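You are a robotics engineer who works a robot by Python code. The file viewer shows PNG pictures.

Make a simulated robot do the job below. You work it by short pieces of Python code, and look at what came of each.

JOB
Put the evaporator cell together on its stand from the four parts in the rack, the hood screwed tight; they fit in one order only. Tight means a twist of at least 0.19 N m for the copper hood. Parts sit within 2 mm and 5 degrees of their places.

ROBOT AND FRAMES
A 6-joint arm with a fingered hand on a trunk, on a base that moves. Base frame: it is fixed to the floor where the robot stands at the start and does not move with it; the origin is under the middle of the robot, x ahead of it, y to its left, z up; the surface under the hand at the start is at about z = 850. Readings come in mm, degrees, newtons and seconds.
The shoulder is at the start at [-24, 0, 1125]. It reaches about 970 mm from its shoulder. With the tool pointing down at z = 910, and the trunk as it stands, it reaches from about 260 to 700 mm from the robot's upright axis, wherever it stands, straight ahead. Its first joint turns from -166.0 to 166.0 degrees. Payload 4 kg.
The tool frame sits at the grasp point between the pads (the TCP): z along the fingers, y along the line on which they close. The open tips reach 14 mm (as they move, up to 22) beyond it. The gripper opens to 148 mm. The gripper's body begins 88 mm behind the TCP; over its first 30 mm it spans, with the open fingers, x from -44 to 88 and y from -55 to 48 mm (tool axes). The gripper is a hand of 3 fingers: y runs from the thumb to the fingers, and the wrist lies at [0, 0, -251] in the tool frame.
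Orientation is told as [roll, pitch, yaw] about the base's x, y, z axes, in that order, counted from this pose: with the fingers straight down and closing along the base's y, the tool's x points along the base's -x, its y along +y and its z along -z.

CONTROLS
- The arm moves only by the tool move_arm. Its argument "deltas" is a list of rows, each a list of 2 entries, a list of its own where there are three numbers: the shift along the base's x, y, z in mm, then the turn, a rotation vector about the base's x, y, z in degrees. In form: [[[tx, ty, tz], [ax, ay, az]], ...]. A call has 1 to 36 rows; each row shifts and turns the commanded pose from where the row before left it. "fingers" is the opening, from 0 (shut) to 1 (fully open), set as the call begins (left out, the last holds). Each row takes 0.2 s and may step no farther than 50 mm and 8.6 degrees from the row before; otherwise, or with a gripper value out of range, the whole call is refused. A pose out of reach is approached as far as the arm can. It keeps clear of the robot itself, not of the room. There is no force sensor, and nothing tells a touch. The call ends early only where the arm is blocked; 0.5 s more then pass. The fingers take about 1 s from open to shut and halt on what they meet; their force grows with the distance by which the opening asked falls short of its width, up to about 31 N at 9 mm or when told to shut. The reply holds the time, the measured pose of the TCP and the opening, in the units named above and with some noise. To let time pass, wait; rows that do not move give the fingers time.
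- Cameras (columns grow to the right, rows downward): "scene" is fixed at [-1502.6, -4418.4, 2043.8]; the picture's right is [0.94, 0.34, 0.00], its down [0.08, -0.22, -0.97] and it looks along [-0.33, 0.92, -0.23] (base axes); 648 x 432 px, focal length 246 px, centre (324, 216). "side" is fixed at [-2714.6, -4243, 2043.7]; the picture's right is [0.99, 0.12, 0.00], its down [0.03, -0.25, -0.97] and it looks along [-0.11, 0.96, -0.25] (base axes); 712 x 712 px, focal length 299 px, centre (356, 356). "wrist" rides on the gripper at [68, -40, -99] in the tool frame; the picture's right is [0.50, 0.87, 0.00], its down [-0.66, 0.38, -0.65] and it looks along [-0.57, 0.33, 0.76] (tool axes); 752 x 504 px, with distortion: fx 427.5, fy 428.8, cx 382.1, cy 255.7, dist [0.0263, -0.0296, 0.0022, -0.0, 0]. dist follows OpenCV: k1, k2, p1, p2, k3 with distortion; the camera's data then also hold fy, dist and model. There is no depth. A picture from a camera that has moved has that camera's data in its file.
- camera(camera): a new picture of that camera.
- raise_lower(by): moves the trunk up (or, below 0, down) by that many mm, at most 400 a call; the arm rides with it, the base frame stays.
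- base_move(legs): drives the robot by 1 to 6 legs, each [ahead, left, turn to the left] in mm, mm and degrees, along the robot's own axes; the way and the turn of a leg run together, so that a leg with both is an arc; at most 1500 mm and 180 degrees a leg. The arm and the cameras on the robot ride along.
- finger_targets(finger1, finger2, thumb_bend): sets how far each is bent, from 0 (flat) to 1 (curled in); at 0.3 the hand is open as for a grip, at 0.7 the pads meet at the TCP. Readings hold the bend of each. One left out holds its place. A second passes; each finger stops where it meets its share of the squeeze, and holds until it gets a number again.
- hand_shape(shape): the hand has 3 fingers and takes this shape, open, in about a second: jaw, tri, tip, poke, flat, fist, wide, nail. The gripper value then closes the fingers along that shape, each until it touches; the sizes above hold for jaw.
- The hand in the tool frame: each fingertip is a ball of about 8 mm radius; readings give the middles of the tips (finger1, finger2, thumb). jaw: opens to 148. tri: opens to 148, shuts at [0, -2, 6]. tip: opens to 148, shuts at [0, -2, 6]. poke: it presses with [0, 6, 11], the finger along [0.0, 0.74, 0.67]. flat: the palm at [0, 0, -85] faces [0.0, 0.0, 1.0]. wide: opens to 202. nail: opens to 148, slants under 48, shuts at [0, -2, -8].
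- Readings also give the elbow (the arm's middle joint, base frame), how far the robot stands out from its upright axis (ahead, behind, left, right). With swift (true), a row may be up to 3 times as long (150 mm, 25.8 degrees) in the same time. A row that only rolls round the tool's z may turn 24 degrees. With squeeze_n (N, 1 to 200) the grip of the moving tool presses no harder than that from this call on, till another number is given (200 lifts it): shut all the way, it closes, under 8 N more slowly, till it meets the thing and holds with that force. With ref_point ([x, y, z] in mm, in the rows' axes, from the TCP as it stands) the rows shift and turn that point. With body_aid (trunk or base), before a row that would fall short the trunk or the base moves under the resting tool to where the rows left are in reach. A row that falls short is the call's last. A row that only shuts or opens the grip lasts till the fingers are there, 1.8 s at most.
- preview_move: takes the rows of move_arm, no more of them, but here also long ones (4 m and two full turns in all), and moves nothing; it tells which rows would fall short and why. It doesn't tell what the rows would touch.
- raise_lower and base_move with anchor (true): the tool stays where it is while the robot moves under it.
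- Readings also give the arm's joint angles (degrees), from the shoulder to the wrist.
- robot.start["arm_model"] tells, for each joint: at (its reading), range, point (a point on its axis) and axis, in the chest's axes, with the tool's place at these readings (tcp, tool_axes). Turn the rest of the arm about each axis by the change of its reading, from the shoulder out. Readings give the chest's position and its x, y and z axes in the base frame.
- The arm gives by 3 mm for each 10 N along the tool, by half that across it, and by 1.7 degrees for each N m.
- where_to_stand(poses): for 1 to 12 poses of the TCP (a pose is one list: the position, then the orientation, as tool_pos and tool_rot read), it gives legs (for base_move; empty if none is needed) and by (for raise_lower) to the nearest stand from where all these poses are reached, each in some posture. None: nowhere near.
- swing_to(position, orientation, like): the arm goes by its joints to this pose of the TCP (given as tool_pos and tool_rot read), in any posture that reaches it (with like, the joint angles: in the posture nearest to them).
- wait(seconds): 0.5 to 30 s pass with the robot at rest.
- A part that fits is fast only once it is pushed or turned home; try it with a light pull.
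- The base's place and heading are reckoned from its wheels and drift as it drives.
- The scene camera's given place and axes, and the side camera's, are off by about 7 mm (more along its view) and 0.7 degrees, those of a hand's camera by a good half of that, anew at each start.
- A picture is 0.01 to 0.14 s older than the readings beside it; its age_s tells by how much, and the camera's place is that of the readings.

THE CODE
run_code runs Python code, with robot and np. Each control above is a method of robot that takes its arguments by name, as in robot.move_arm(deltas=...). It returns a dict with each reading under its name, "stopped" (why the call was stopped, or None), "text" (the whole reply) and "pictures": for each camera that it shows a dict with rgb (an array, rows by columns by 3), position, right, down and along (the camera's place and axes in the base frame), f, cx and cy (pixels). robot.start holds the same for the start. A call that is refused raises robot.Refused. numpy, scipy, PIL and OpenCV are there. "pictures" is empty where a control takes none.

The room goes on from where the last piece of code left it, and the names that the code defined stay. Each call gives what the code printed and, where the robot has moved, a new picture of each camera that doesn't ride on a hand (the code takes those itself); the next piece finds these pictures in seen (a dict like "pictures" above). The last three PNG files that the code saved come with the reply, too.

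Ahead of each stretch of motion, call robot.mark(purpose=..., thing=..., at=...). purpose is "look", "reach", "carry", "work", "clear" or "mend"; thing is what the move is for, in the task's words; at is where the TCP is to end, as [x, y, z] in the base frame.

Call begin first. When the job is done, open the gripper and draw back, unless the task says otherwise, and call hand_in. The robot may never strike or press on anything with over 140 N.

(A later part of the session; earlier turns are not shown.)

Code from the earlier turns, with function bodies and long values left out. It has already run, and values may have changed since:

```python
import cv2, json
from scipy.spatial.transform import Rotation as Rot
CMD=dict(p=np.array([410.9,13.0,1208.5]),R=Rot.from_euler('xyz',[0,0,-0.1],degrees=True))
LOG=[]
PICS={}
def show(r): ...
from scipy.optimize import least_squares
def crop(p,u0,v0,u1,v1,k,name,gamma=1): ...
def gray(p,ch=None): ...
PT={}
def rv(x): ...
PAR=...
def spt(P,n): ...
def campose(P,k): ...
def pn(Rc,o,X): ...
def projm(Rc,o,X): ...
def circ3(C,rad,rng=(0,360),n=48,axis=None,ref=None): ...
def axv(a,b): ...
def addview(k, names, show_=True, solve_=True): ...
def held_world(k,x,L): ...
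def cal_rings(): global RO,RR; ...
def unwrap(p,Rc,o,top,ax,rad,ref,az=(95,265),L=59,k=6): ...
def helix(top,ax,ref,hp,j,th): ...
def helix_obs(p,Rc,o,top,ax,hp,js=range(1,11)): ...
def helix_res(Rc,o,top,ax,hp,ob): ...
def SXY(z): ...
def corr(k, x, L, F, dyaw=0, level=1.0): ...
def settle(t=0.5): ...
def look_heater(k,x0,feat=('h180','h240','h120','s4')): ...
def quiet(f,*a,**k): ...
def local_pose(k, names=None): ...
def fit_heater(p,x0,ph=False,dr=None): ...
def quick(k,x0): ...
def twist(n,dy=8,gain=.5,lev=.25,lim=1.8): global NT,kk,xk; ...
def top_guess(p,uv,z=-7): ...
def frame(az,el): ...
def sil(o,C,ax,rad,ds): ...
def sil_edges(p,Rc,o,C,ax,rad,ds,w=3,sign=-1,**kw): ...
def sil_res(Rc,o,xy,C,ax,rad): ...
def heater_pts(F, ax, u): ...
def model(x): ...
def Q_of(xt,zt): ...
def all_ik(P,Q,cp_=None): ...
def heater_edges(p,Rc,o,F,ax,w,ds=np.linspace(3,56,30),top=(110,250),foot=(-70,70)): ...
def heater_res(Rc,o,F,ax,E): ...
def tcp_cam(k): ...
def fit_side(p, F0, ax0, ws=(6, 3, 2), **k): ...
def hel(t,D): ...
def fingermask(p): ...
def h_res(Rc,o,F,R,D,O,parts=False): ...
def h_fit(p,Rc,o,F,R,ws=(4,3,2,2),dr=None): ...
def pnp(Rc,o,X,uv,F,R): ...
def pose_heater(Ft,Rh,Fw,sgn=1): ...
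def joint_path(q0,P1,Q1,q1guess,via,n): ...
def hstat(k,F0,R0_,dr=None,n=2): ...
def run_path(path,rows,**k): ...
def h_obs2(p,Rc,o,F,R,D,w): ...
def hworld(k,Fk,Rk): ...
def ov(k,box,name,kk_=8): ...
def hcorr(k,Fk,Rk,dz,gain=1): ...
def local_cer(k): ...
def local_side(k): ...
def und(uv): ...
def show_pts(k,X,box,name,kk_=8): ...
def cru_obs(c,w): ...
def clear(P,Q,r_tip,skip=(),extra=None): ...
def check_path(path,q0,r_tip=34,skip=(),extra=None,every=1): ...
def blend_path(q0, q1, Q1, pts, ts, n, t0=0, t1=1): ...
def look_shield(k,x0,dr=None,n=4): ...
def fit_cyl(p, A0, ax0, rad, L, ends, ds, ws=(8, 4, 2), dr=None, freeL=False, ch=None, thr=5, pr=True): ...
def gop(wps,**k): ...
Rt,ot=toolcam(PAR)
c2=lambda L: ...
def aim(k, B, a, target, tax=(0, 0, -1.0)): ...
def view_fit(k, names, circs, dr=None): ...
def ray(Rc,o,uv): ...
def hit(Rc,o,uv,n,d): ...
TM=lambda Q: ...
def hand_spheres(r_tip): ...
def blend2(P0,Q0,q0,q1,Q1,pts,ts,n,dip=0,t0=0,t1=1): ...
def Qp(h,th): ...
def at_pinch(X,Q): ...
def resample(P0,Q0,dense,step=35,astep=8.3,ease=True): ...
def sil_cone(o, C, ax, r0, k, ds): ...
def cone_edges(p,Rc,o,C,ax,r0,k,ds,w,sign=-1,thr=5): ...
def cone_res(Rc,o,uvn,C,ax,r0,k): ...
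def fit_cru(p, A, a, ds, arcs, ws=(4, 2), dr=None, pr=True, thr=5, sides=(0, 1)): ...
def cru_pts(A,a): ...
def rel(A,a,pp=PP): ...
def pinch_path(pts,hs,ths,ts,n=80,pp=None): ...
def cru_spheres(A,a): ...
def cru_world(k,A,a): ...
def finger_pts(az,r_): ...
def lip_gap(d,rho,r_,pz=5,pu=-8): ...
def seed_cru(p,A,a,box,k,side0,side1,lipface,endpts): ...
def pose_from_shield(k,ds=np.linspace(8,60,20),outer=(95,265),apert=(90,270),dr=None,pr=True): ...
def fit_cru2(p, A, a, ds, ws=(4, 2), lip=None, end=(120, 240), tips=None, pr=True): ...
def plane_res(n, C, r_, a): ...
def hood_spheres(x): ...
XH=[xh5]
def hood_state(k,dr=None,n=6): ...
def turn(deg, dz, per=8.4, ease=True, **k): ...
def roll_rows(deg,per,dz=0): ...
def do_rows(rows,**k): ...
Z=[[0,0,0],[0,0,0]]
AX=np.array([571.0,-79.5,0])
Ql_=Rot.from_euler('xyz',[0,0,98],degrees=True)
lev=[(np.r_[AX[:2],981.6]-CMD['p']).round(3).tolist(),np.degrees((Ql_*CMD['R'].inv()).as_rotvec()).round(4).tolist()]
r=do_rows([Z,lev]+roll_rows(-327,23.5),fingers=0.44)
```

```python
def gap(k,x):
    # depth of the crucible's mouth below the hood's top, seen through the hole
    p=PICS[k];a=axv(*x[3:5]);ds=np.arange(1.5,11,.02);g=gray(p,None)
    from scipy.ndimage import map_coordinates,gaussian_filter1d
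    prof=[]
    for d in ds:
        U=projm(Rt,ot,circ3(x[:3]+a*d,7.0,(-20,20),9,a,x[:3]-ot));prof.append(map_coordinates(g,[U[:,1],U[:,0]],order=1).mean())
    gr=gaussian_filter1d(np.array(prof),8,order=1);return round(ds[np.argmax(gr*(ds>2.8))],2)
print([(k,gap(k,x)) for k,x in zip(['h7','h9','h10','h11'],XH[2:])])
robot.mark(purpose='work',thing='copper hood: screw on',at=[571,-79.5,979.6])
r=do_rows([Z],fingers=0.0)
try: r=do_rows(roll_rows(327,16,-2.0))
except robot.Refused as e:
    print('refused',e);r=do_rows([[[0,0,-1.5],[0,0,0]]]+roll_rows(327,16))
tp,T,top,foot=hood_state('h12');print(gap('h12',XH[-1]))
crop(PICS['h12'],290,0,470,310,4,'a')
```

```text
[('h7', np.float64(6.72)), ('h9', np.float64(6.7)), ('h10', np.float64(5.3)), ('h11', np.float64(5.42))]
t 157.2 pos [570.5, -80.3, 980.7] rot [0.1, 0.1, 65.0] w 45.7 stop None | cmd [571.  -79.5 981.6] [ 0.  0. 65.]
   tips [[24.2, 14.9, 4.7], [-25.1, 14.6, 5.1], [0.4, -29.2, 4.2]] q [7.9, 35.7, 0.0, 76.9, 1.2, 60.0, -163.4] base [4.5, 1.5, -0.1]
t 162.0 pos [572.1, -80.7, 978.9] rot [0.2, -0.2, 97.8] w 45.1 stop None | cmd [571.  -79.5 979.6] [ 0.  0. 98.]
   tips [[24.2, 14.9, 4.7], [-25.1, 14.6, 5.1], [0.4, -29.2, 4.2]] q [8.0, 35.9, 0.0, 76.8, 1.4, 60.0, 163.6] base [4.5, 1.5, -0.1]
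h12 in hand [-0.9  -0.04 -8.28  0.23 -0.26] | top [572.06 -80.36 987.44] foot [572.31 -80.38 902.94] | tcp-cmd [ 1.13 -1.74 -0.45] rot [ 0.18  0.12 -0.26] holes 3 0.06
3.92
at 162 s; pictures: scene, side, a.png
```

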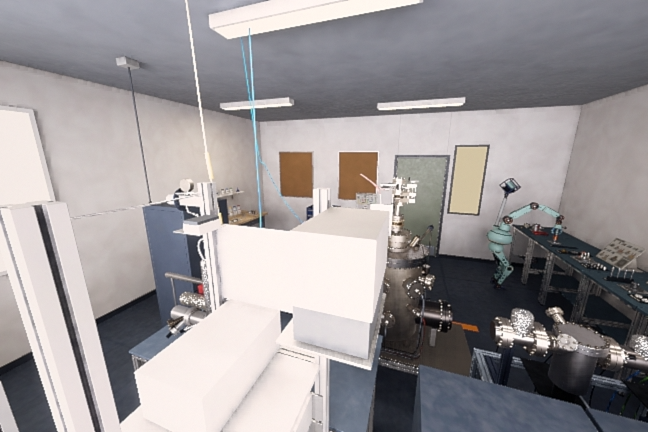

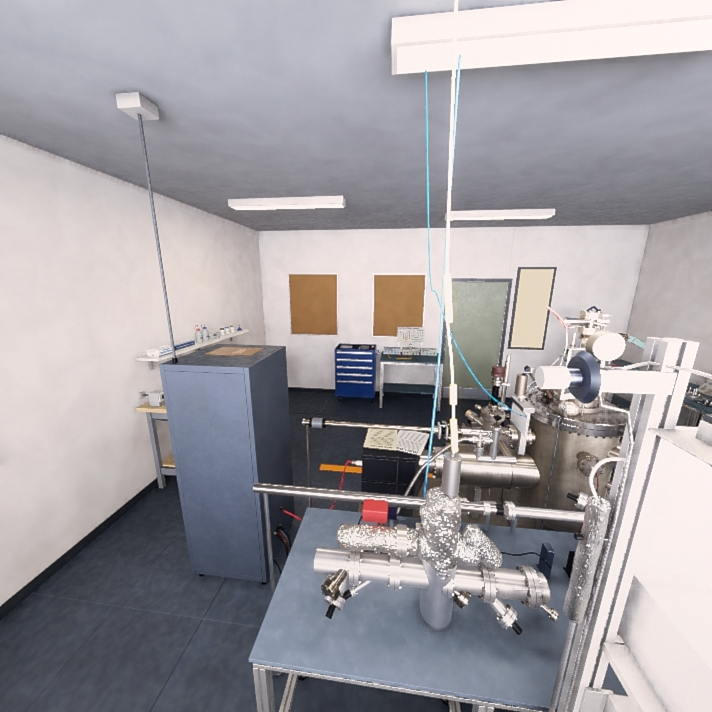

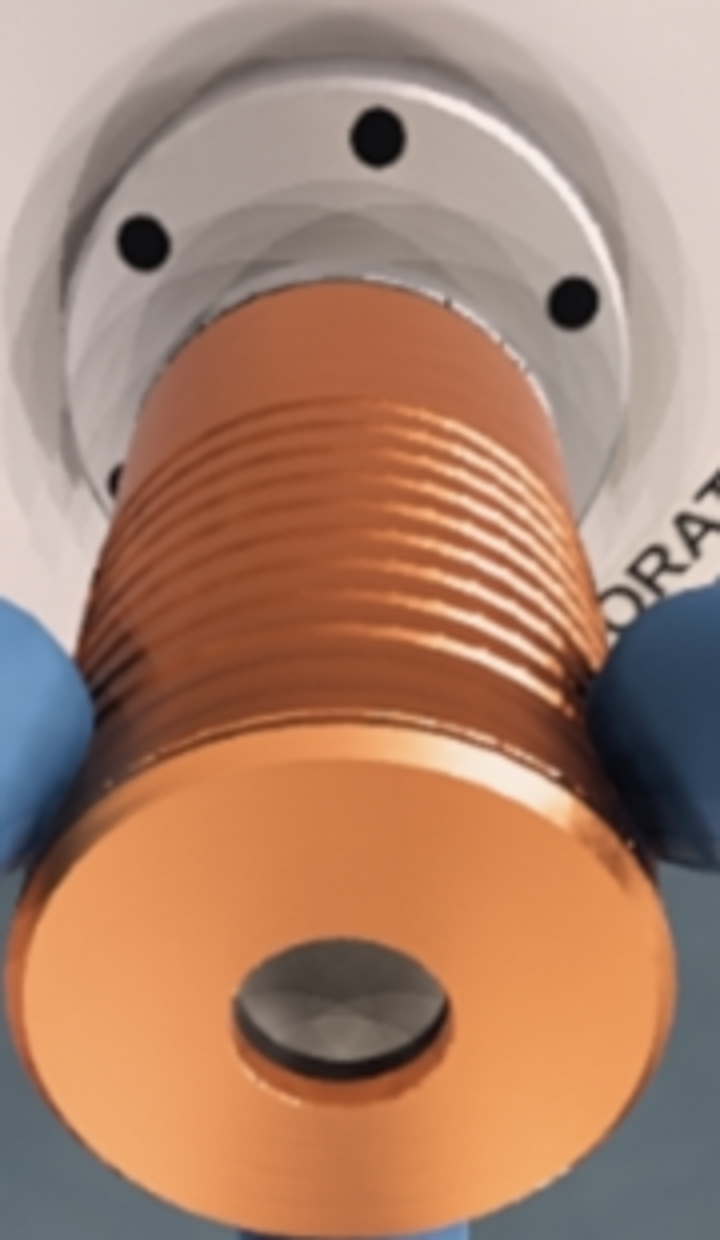

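```python
robot.mark(purpose='work',thing='copper hood: wind the wrist back for the next stroke',at=[571,-79.5,979.6])
r=do_rows([Z,[[0.1,0.3,0],[0,0,0]]]+roll_rows(-327,23.5),fingers=0.44)
tp,T,top,foot=hood_state('h13');print(gap('h13',XH[-1]))
robot.mark(purpose='work',thing='copper hood: screw on',at=[571,-79.2,978])
r=do_rows([Z],fingers=0.0)
tp,T,top,foot=hood_state('h14');print(gap('h14',XH[-1]))
r=do_rows(roll_rows(240,14,-1.3))
tp,T,top,foot=hood_state('h15');print(gap('h15',XH[-1]))
crop(PICS['h14'],200,0,560,310,3,'a');crop(PICS['h15'],200,0,560,310,3,'b')
```

```text
t 166.6 pos [572.4, -80.0, 981.2] rot [0.3, -0.1, 65.3] w 65.0 stop None | cmd [571.1 -79.2 979.6] [ 0.  0. 65.]
   tips [[36.0, 21.3, 6.5], [-34.7, 19.8, 5.9], [-0.2, -40.2, 6.5]] q [7.9, 36.1, 0.0, 76.4, 1.4, 60.4, -163.9] base [4.5, 1.5, -0.1]
h13 in hand [ 0.39  0.7  -8.33  0.02 -0.52] | top [572.3  -80.43 987.54] foot [572.31 -80.46 903.04] | tcp-cmd [ 1.94 -1.14 -0.4 ] rot [0.22 0.46 0.44] holes 2 0.11
4.1
t 167.9 pos [572.6, -80.2, 981.2] rot [0.5, 0.0, 65.1] w 42.3 stop None | cmd [571.1 -79.2 979.6] [ 0.  0. 65.]
   tips [[27.4, 16.5, 6.5], [-25.6, 15.5, 6.0], [0.1, -28.0, 6.1]] q [7.9, 36.1, 0.0, 76.4, 1.4, 60.3, -163.7] base [4.5, 1.5, -0.1]
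h14 in hand [ 0.31  0.84 -8.28  0.05 -0.43] | top [572.05 -80.26 987.59] foot [572.26 -80.42 903.09] | tcp-cmd [ 1.81 -1.12 -0.3 ] rot [0.12 0.23 0.19] holes 2 0.04
4.12
t 172.1 pos [571.9, -79.4, 979.4] rot [0.0, -0.2, -175.1] w 42.3 stop None | cmd [571.1 -79.2 978.3] [   0.    0. -175.]
   tips [[25.3, 14.6, 5.4], [-25.4, 13.6, 4.9], [-0.2, -28.1, 6.1]] q [7.8, 36.0, 0.0, 76.9, 1.1, 59.8, 76.7] base [4.5, 1.5, -0.1]
h15 in hand [-0.57  1.49 -8.78  0.27 -0.12] | top [572.09 -81.01 985.53] foot [572.13 -80.67 901.03] | tcp-cmd [ 1.38 -0.26 -1.56] rot [0.09 0.23 0.01] holes 2 0.14
3.1
at 172 s; pictures: scene, side, a.png, b.png
```

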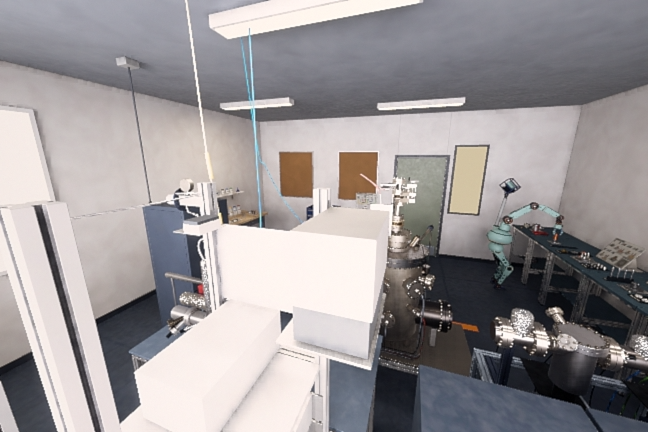

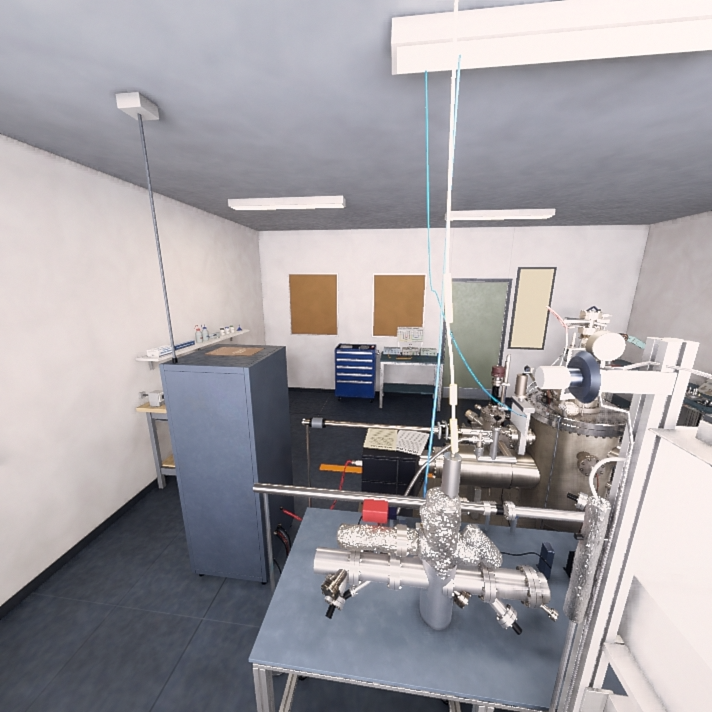

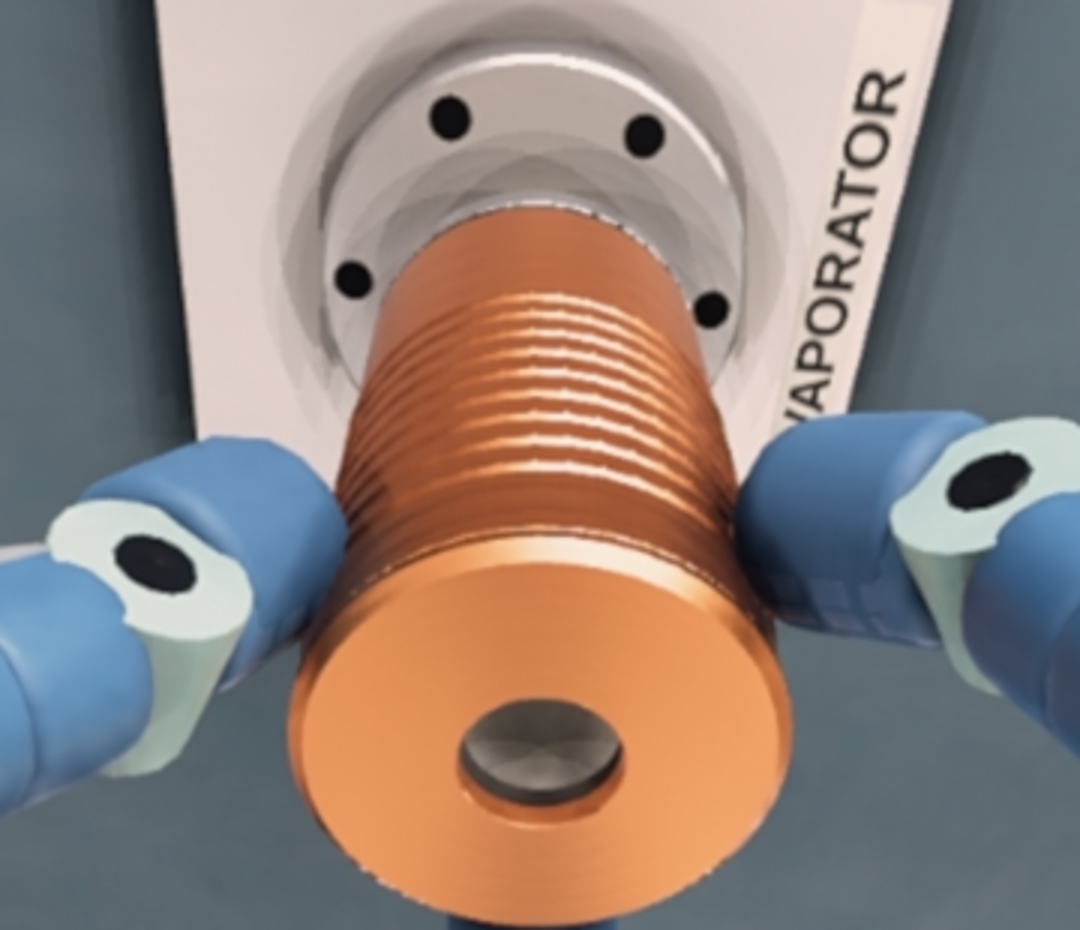

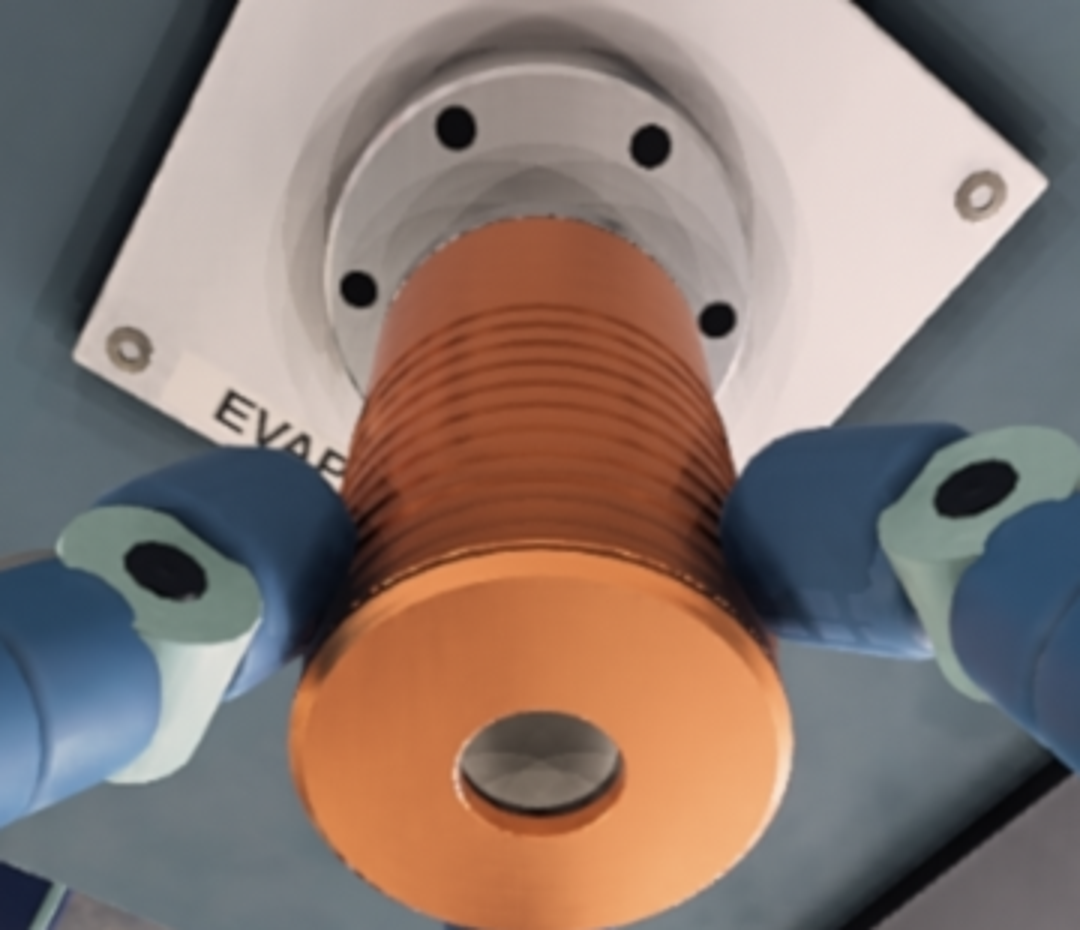

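```python
def twist(k,cmdR=None):
    # the hand's yaw against the stand's marks, less the commanded yaw (positive = lagging behind a clockwise turn)
    import io,contextlib
    p=PICS[k];Rc,o=campose(PAR,k);az=np.degrees(np.arctan2(o[1]-PAR['sy'],o[0]-PAR['sx']))
    names=['h%d'%a for a in range(0,360,60) if abs((a-az+180)%360-180)<97]
    for n in('s1','s2','s3','s4'):
        u,v=projm(Rc,o,spt(PAR,n))[0]
        if 10<u<740 and 10<v<128 and abs(u-378)>75 or (10<v<60 and 10<u<740): names.append(n)
    with contextlib.redirect_stdout(io.StringIO()): addview(k,names,False)
    ks=[k+'_%d'%i for i in range(6)];pts=PT.pop(k)
    def f(e):
        P=dict(PAR);P.update(zip(ks,e));Rc,o=campose(P,k)
        return np.r_[((pn(Rc,o,np.array([spt(P,n) for n in names]))-und([pts[n] for n in names]))*428/.15).ravel(),e/np.array([2,2,2,.2,.2,2])]
    s=least_squares(f,np.zeros(6),loss='soft_l1');PAR.update(zip(ks,s.x));tp,T=tcp_cam(k)
    R_=CMD['R'] if cmdR is None else cmdR
    dq=np.degrees(Rot.from_matrix(T@TM(R_).T).as_rotvec())
    print(k,'lag %.2f'%dq[2],'tilt',dq[:2].round(2),'tcp',tp.round(2),names,'max px %.2f'%(np.abs(s.fun[:-6]).max()*.15));return dq[2]
Ry=lambda y:Rot.from_euler('xyz',[0,0,y],degrees=True)
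for k,y in(('h11',65),('h12',98),('h13',65),('h14',65),('h15',-175)): twist(k,Ry(y))
r=do_rows(roll_rows(87,8,-0.3))
tp,T,top,foot=hood_state('h16');print(gap('h16',XH[-1]));twist('h16')
crop(PICS['h16'],200,0,560,310,3,'a')
```

```text
h11 lag 0.20 tilt [-0.07  0.19] tcp [571.98 -80.68 981.28] ['h0', 'h180', 'h240', 'h300'] max px 0.02
h12 lag -0.17 tilt [0.06 0.17] tcp [572.26 -81.13 979.53] ['h0', 'h240', 'h300', 's1', 's3'] max px 0.10
h13 lag 0.21 tilt [0.23 0.44] tcp [573.11 -80.37 979.25] ['h0', 'h180', 'h240', 'h300'] max px 0.03
h14 lag 0.13 tilt [0.14 0.28] tcp [573.03 -80.36 979.34] ['h0', 'h180', 'h240', 'h300'] max px 0.04
h15 lag 0.09 tilt [-0.09  0.2 ] tcp [572.65 -79.   977.77] ['h0', 'h60', 'h120', 'h300', 's2', 's4'] max px 0.11
t 174.8 pos [572.3, -79.2, 978.5] rot [-0.1, 0.0, 97.8] w 42.6 stop None | cmd [571.1 -79.2 978. ] [ 0.  0. 98.]
   tips [[26.7, 15.0, 6.3], [-24.9, 14.3, 4.6], [-0.2, -28.1, 6.1]] q [7.9, 35.8, 0.0, 77.2, 1.3, 59.3, 163.6] base [4.5, 1.5, -0.1]
h16 in hand [-0.1   1.07 -8.84 -0.05  0.01] | top [572.01 -80.17 985.78] foot [572.23 -80.21 901.28] | tcp-cmd [ 2.01 -0.93 -1.07] rot [-0.07 -0.17 -0.01] holes 3 0.09
2.8
h16 lag 0.02 tilt [-0.1  -0.18] tcp [573.22 -80.24 977.61] ['h0', 'h240', 'h300', 's1', 's3'] max px 0.14
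at 175 s; pictures: scene, side, a.png
```

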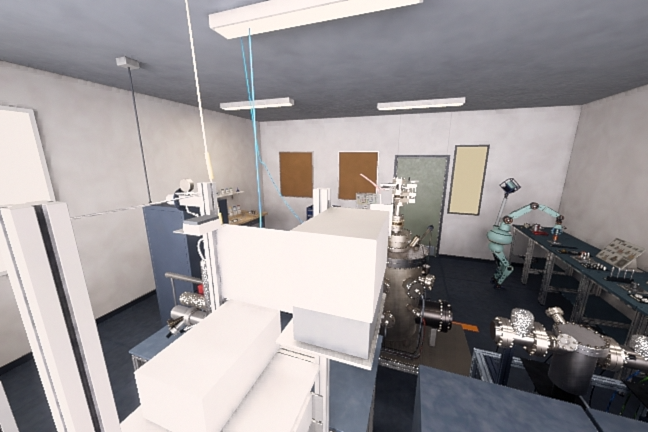

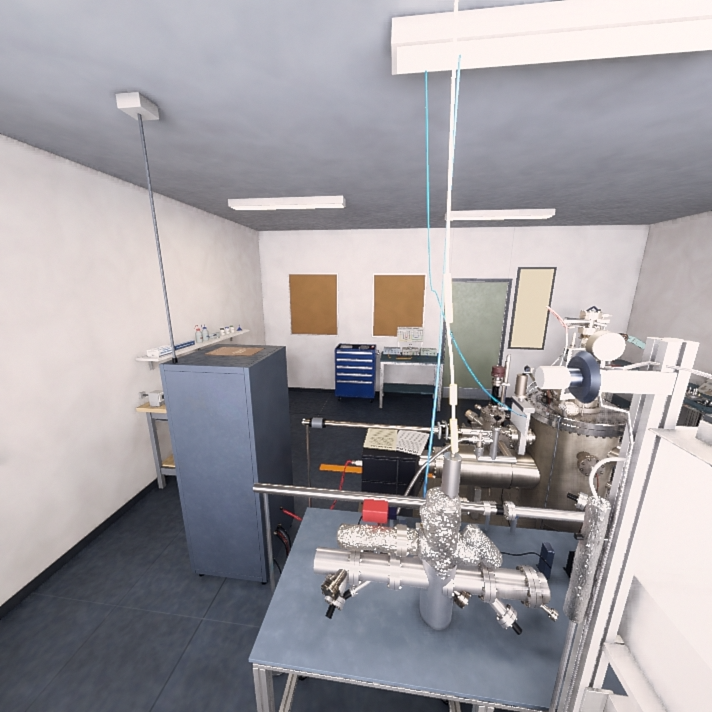

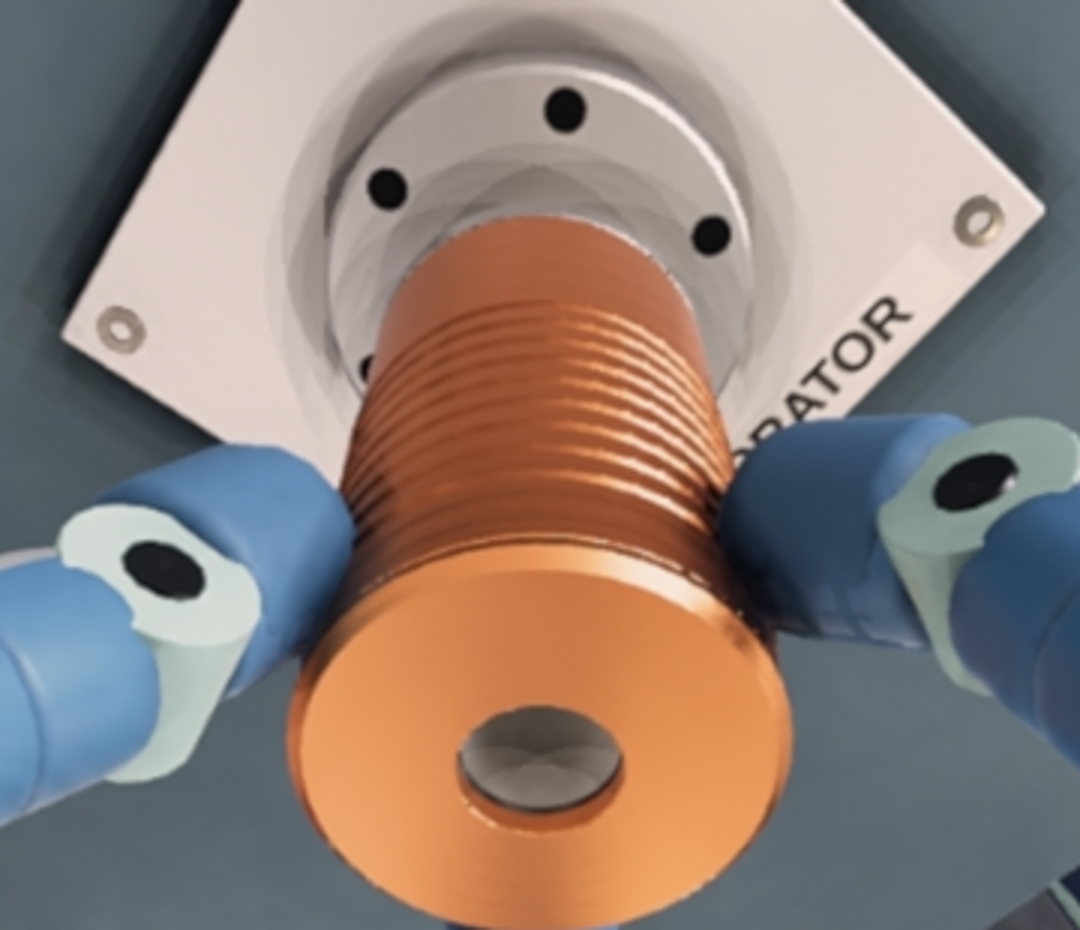

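```python
robot.mark(purpose='work',thing='copper hood: wind the wrist back for the next stroke',at=[570.8,-79.4,978])
r=do_rows([Z,[[-0.3,-0.2,0],[0,0,0]]]+roll_rows(-300,23.5),fingers=0.44)
robot.mark(purpose='work',thing='copper hood: screw tight',at=[570.8,-79.4,977.5])
r=do_rows([Z],fingers=0.0)
tp,T,top,foot=hood_state('h17');print(gap('h17',XH[-1]));twist('h17')
r=do_rows(roll_rows(90,9,-0.4))
tp,T,top,foot=hood_state('h18');print(gap('h18',XH[-1]));twist('h18')
crop(PICS['h17'],200,0,560,380,3,'a');crop(PICS['h18'],200,0,560,380,3,'b')
```

```text
t 179.2 pos [572.0, -79.9, 977.4] rot [0.3, 0.1, 38.2] w 65.3 stop None | cmd [570.8 -79.4 978. ] [ 0.  0. 38.]
   tips [[34.6, 20.3, 6.3], [-36.1, 19.8, 6.3], [0.1, -40.8, 6.7]] q [7.9, 36.0, 0.0, 76.8, 1.4, 59.9, -136.8] base [4.5, 1.5, -0.1]
t 180.8 pos [572.3, -80.0, 976.9] rot [0.2, 0.1, 37.9] w 43.7 stop None | cmd [570.8 -79.4 978. ] [ 0.  0. 38.]
   tips [[26.2, 15.3, 4.4], [-25.5, 15.0, 6.1], [0.3, -29.5, 5.6]] q [7.9, 36.0, 0.0, 76.9, 1.4, 59.8, -136.6] base [4.5, 1.5, -0.1]
h17 in hand [-0.02 -0.13 -9.11 -0.14 -0.36] | top [572.14 -80.21 986.4 ] foot [572.32 -80.35 901.9 ] | tcp-cmd [ 1.22 -0.7  -0.72] rot [0.1  0.21 0.02] holes 3 0.04
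2.9
h17 lag -0.09 tilt [0.07 0.27] tcp [572.17 -80.02 977.09] ['h180', 'h240', 'h300', 's4'] max px 0.16
t 183.5 pos [573.7, -80.5, 977.0] rot [0.0, 0.0, -51.7] w 43.5 stop None | cmd [570.8 -79.4 977.6] [  0.   0. -52.]
   tips [[25.3, 13.3, 4.4], [-24.8, 15.0, 5.6], [0.3, -29.5, 5.6]] q [7.8, 35.9, 0.0, 77.1, 1.1, 59.4, -46.5] base [4.5, 1.5, -0.1]
h18 in hand [-0.13 -0.49 -8.75  0.16  0.05] | top [572.66 -80.41 985.63] foot [572.52 -80.35 901.13] | tcp-cmd [ 2.16 -0.62 -0.73] rot [-0.11  0.04  0.22] holes 2 0.01
2.8
h18 lag 0.08 tilt [-0.21  0.18] tcp [573.13 -79.86 977.1 ] ['h60', 'h120', 'h180', 'h240', 's1'] max px 0.10
at 183 s; pictures: scene, side, a.png, b.png
```

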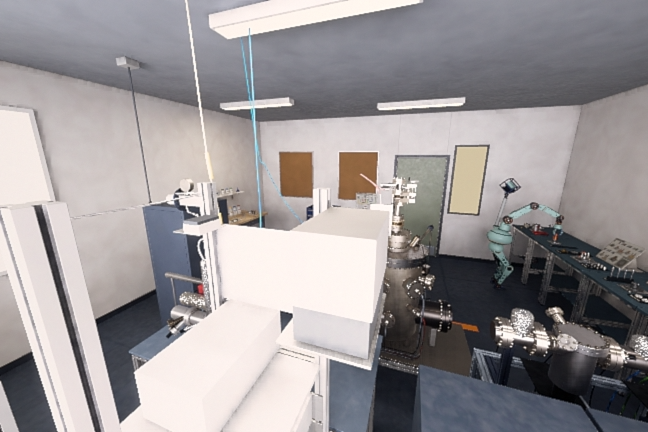

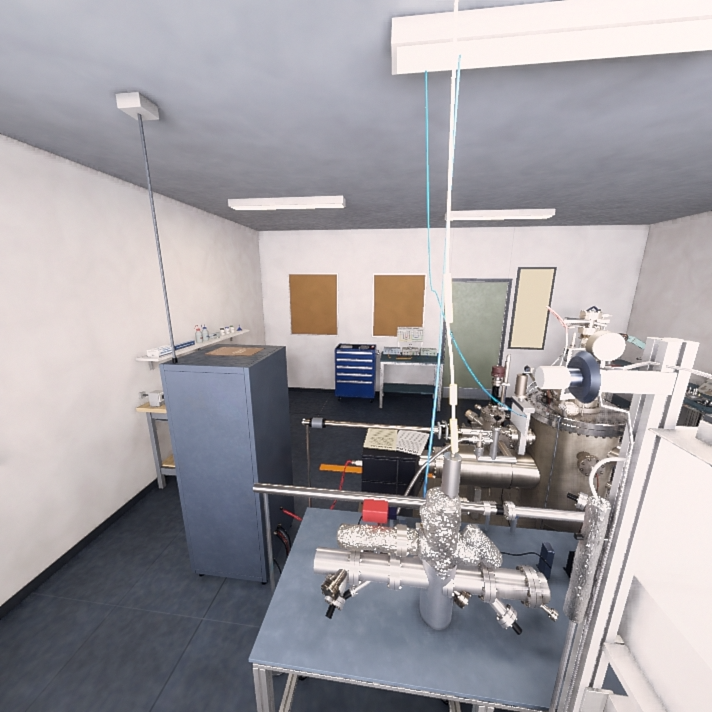

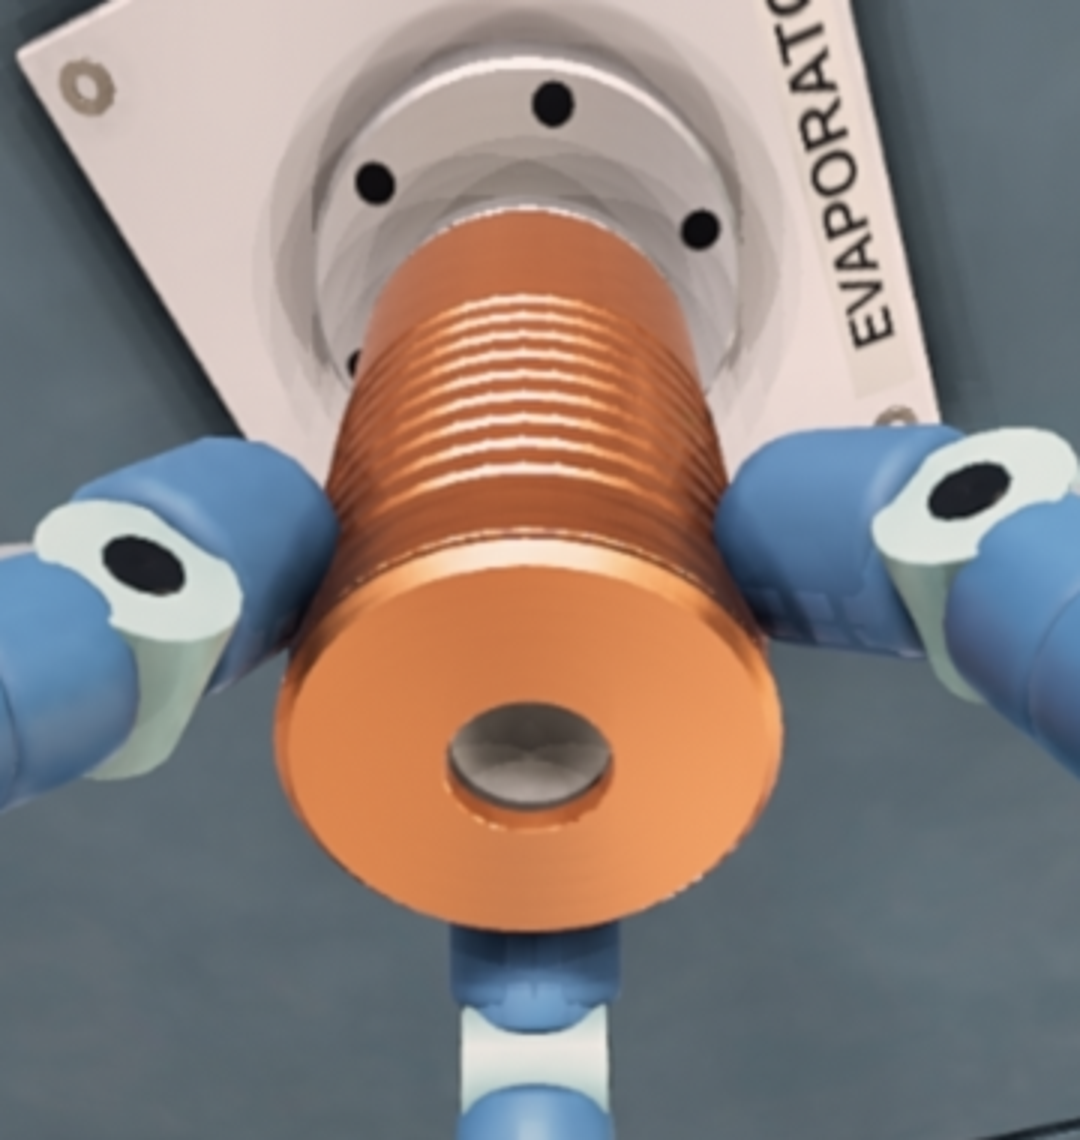

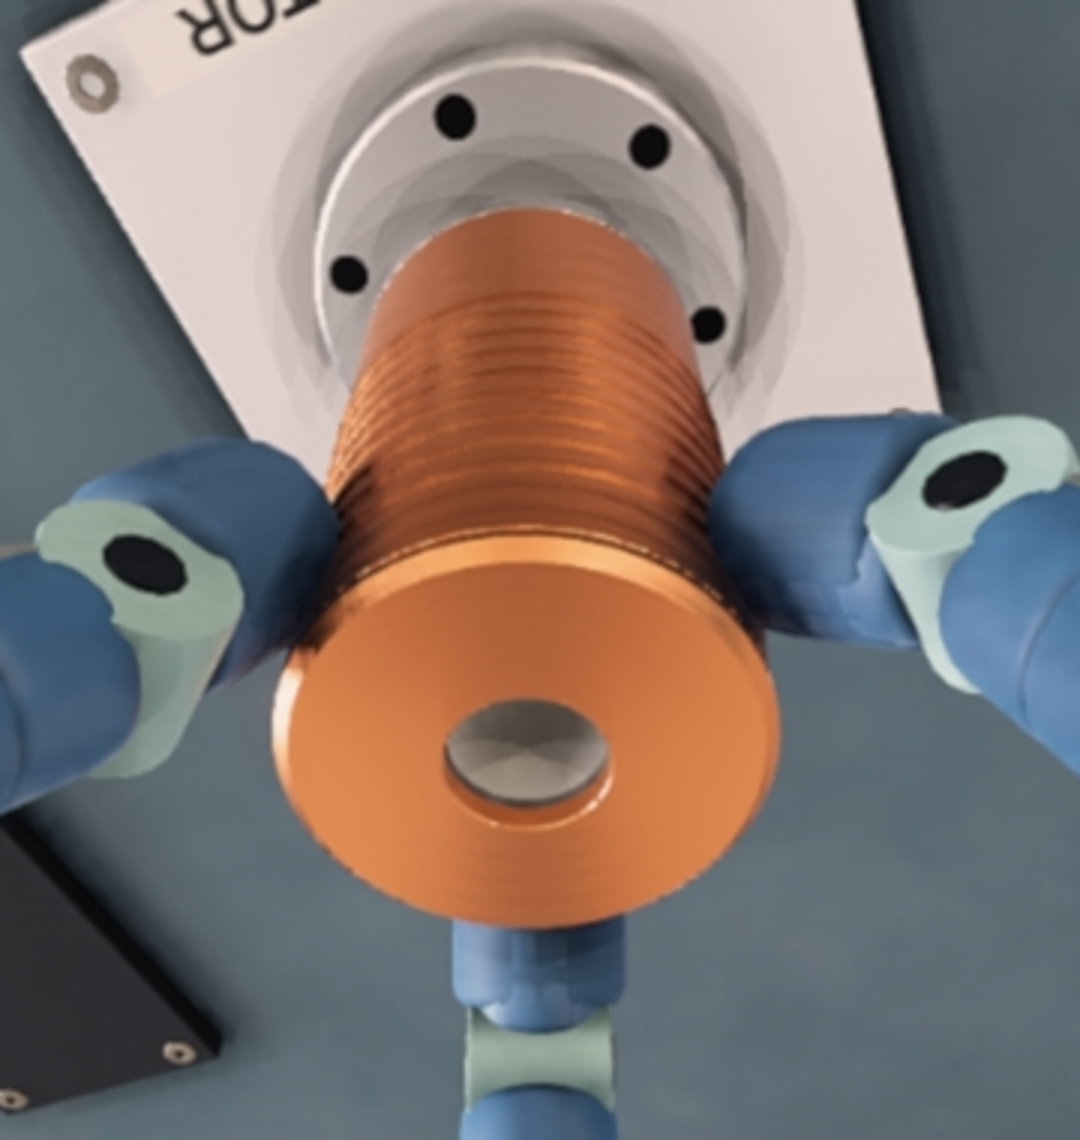

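```python
def fing(k):
    # sideways give of the fingers, from the dark caps of their last joints and the far finger's link
    p=PICS[k];g=gray(p,None);out=[]
    for uv,az,sg in(((248,188),270,1),((523,162),30,-1)):
        u0,v0=uv;w=g[v0-16:v0+17,u0-22:u0+23];m=(w<55).astype(np.uint8);n,lab,st,ce=cv2.connectedComponentsWithStats(m)
        j=1+np.argmin([np.hypot(*(ce[i]-[22,16])) if st[i,4]>120 else 99 for i in range(1,n)]);out.append((ce[j]+[u0-22,v0-16]).round(1))
    c=p['rgb'][346:356,340:420].astype(float).mean(0);m=c[:,1]-c[:,2]>-4;idx=np.where((c.mean(1)>c.mean(1)[:6].mean()+25))[0]
    print(k,'thumb',out[0],'f1',out[1],'f2 link u %.1f'%(340+(idx.min()+idx.max())/2 if len(idx) else 0))
for k in('h14','h15','h16','h17','h18'):fing(k)
r=do_rows(roll_rows(30,6,-0.1))
tp,T,top,foot=hood_state('h19');twist('h19');fing('h19')
crop(PICS['h19'],200,0,560,380,3,'b')
```

```text
h14 thumb [251.4 187.6] f1 [528.7 160. ] f2 link u 377.0
h15 thumb [254.9 189.7] f1 [524.6 162.5] f2 link u 386.0
h16 thumb [254.2 189.5] f1 [523.9 160.3] f2 link u 377.0
h17 thumb [247.5 187.9] f1 [522.3 163.3] f2 link u 377.5
h18 thumb [248.  187.8] f1 [521.  159.5] f2 link u 379.0
t 185.1 pos [572.0, -79.4, 977.6] rot [0.3, -0.2, -81.3] w 43.2 stop None | cmd [570.8 -79.4 977.5] [  0.   0. -82.]
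   tips [[25.8, 14.6, 5.0], [-23.9, 15.3, 6.7], [-0.2, -30.3, 5.9]] q [7.8, 35.7, 0.0, 77.5, 1.0, 59.0, -16.8] base [4.5, 1.5, -0.1]
h19 in hand [-1.28 -0.58 -8.33  0.28 -0.26] | top [572.49 -80.72 985.29] foot [572.45 -80.57 900.79] | tcp-cmd [ 2.11  0.02 -0.56] rot [-0.14 -0.27  0.53] holes 3 0.12
h19 lag 0.52 tilt [-0.27 -0.18] tcp [572.98 -79.02 977.52] ['h60', 'h120', 'h180', 's1', 's3'] max px 0.07
h19 thumb [247.7 187.5] f1 [519.  164.5] f2 link u 388.5
at 185 s; pictures: scene, side, b.png
```

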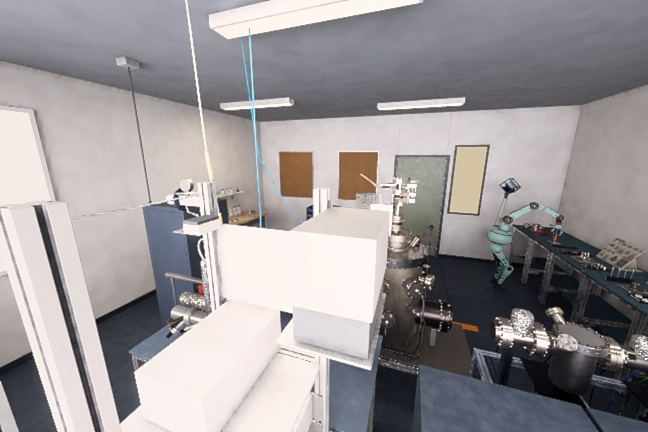

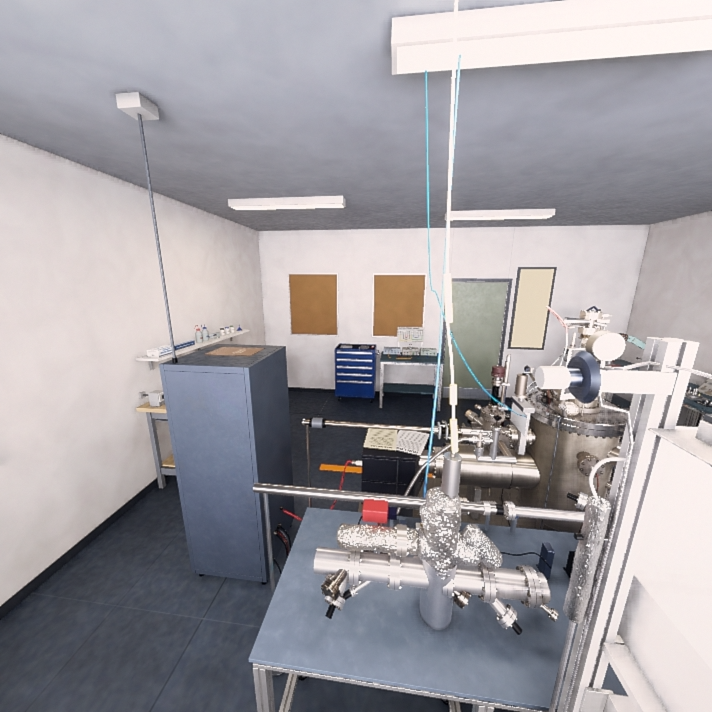

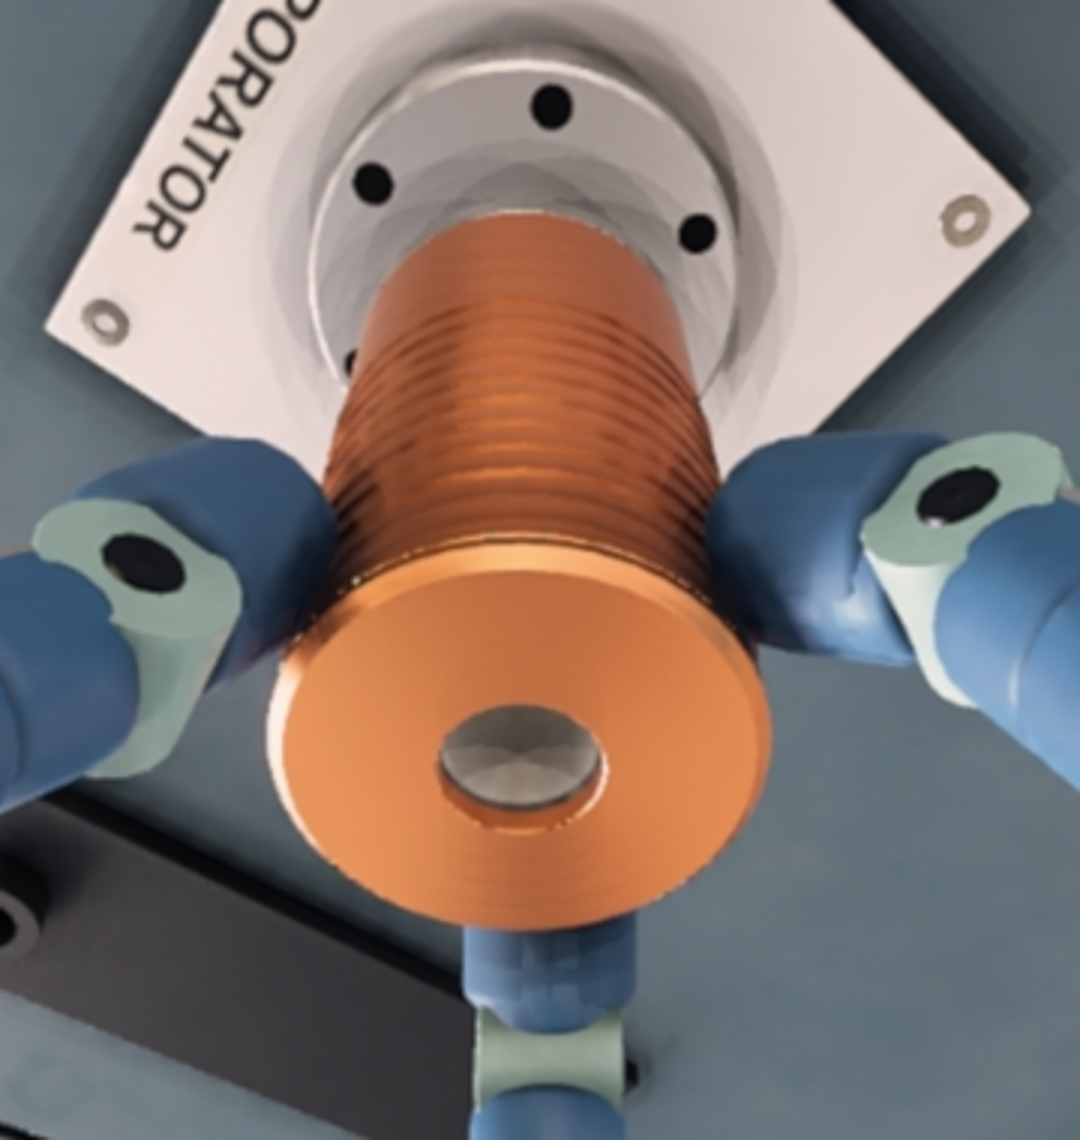

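```python
r=do_rows(roll_rows(12,4))
tp,T,top,foot=hood_state('h20');twist('h20');fing('h20')
crop(PICS['h20'],200,0,560,380,3,'b')
```

```text
t 186.3 pos [571.1, -80.7, 978.9] rot [0.4, -0.3, -92.9] w 42.9 stop None | cmd [570.8 -79.4 977.5] [  0.   0. -94.]
   tips [[26.1, 12.6, 4.7], [-26.2, 13.3, 5.9], [0.0, -28.1, 5.9]] q [7.8, 35.6, 0.0, 77.7, 0.9, 58.9, -5.3] base [4.5, 1.5, -0.1]
h20 in hand [-0.72  0.48 -8.57  0.34 -0.2 ] | top [572.36 -80.61 985.56] foot [572.41 -80.49 901.06] | tcp-cmd [ 1.15 -0.51 -0.52] rot [-0.27 -0.21  1.07] holes 3 0.12
h20 lag 1.04 tilt [-0.25 -0.17] tcp [571.97 -79.86 977.3 ] ['h60', 'h120', 'h180', 's3'] max px 0.05
h20 thumb [250.5 189. ] f1 [521. 158.] f2 link u 374.5
at 186 s; pictures: scene, side, b.png
```

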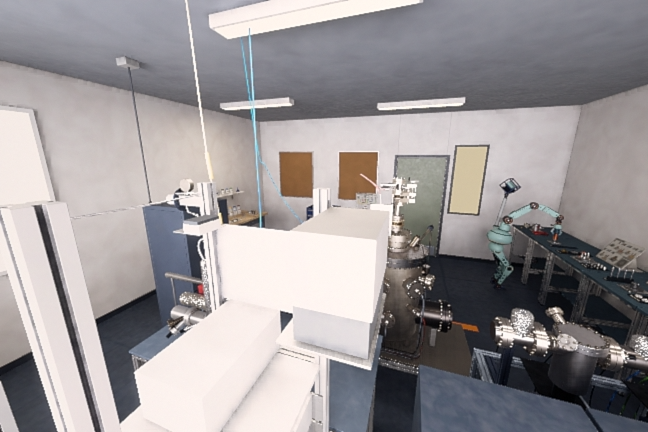

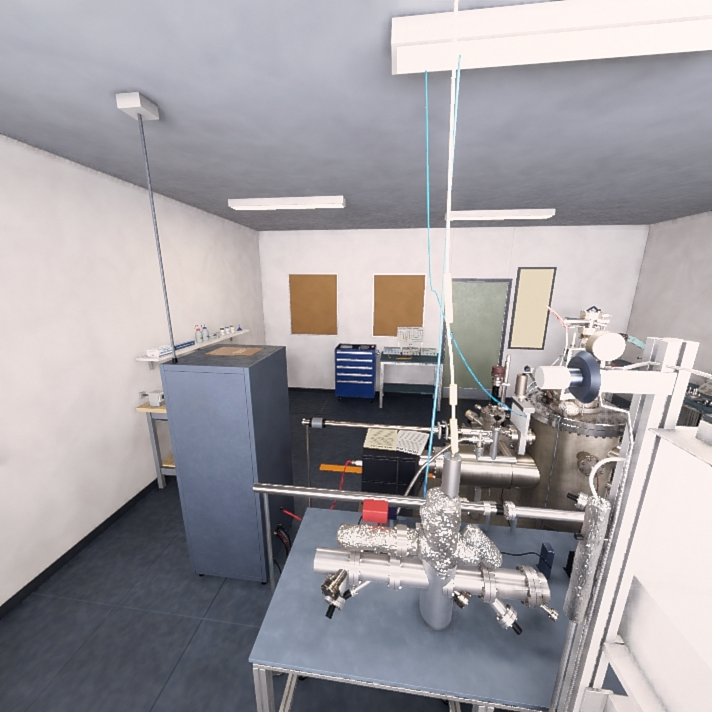

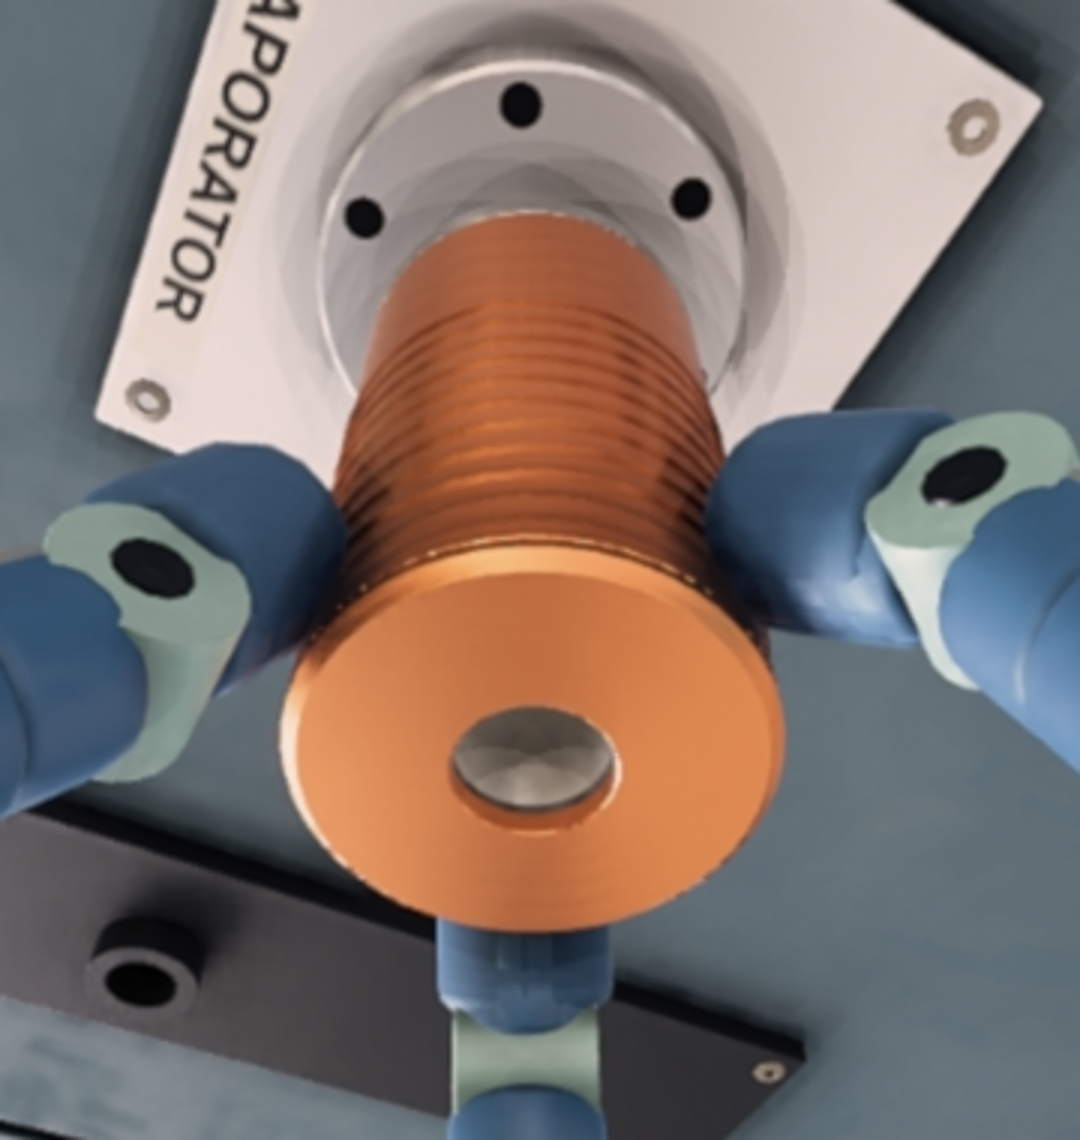

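```python
robot.mark(purpose='work',thing='copper hood: light pull to check it',at=(CMD['p']+[0,0,3]).round(1).tolist())
r=do_rows([[[0,0,1.5],[0,0,0]],[[0,0,1.5],[0,0,0]]])
tp,T,top,foot=hood_state('h21');twist('h21')
crop(PICS['h21'],200,0,560,380,3,'b')
```

```text
t 187.2 pos [570.7, -80.8, 978.5] rot [0.3, -0.2, -93.1] w 42.5 stop None | cmd [570.8 -79.4 980.5] [  0.   0. -94.]
   tips [[22.5, 17.9, 4.9], [-26.2, 13.4, 5.5], [0.0, -28.1, 5.9]] q [7.8, 35.5, 0.0, 77.6, 1.0, 59.0, -5.1] base [4.5, 1.5, -0.1]
h21 in hand [-0.34 -0.05 -7.5   0.29 -0.24] | top [572.33 -80.54 986.07] foot [572.31 -80.39 901.57] | tcp-cmd [ 1.62 -0.83 -1.94] rot [-0.2 -0.2  0.9] holes 3 0.07
h21 lag 0.85 tilt [-0.23 -0.17] tcp [572.5  -80.25 978.3 ] ['h60', 'h120', 'h180', 's3'] max px 0.07
at 187 s; pictures: scene, side, b.png
```

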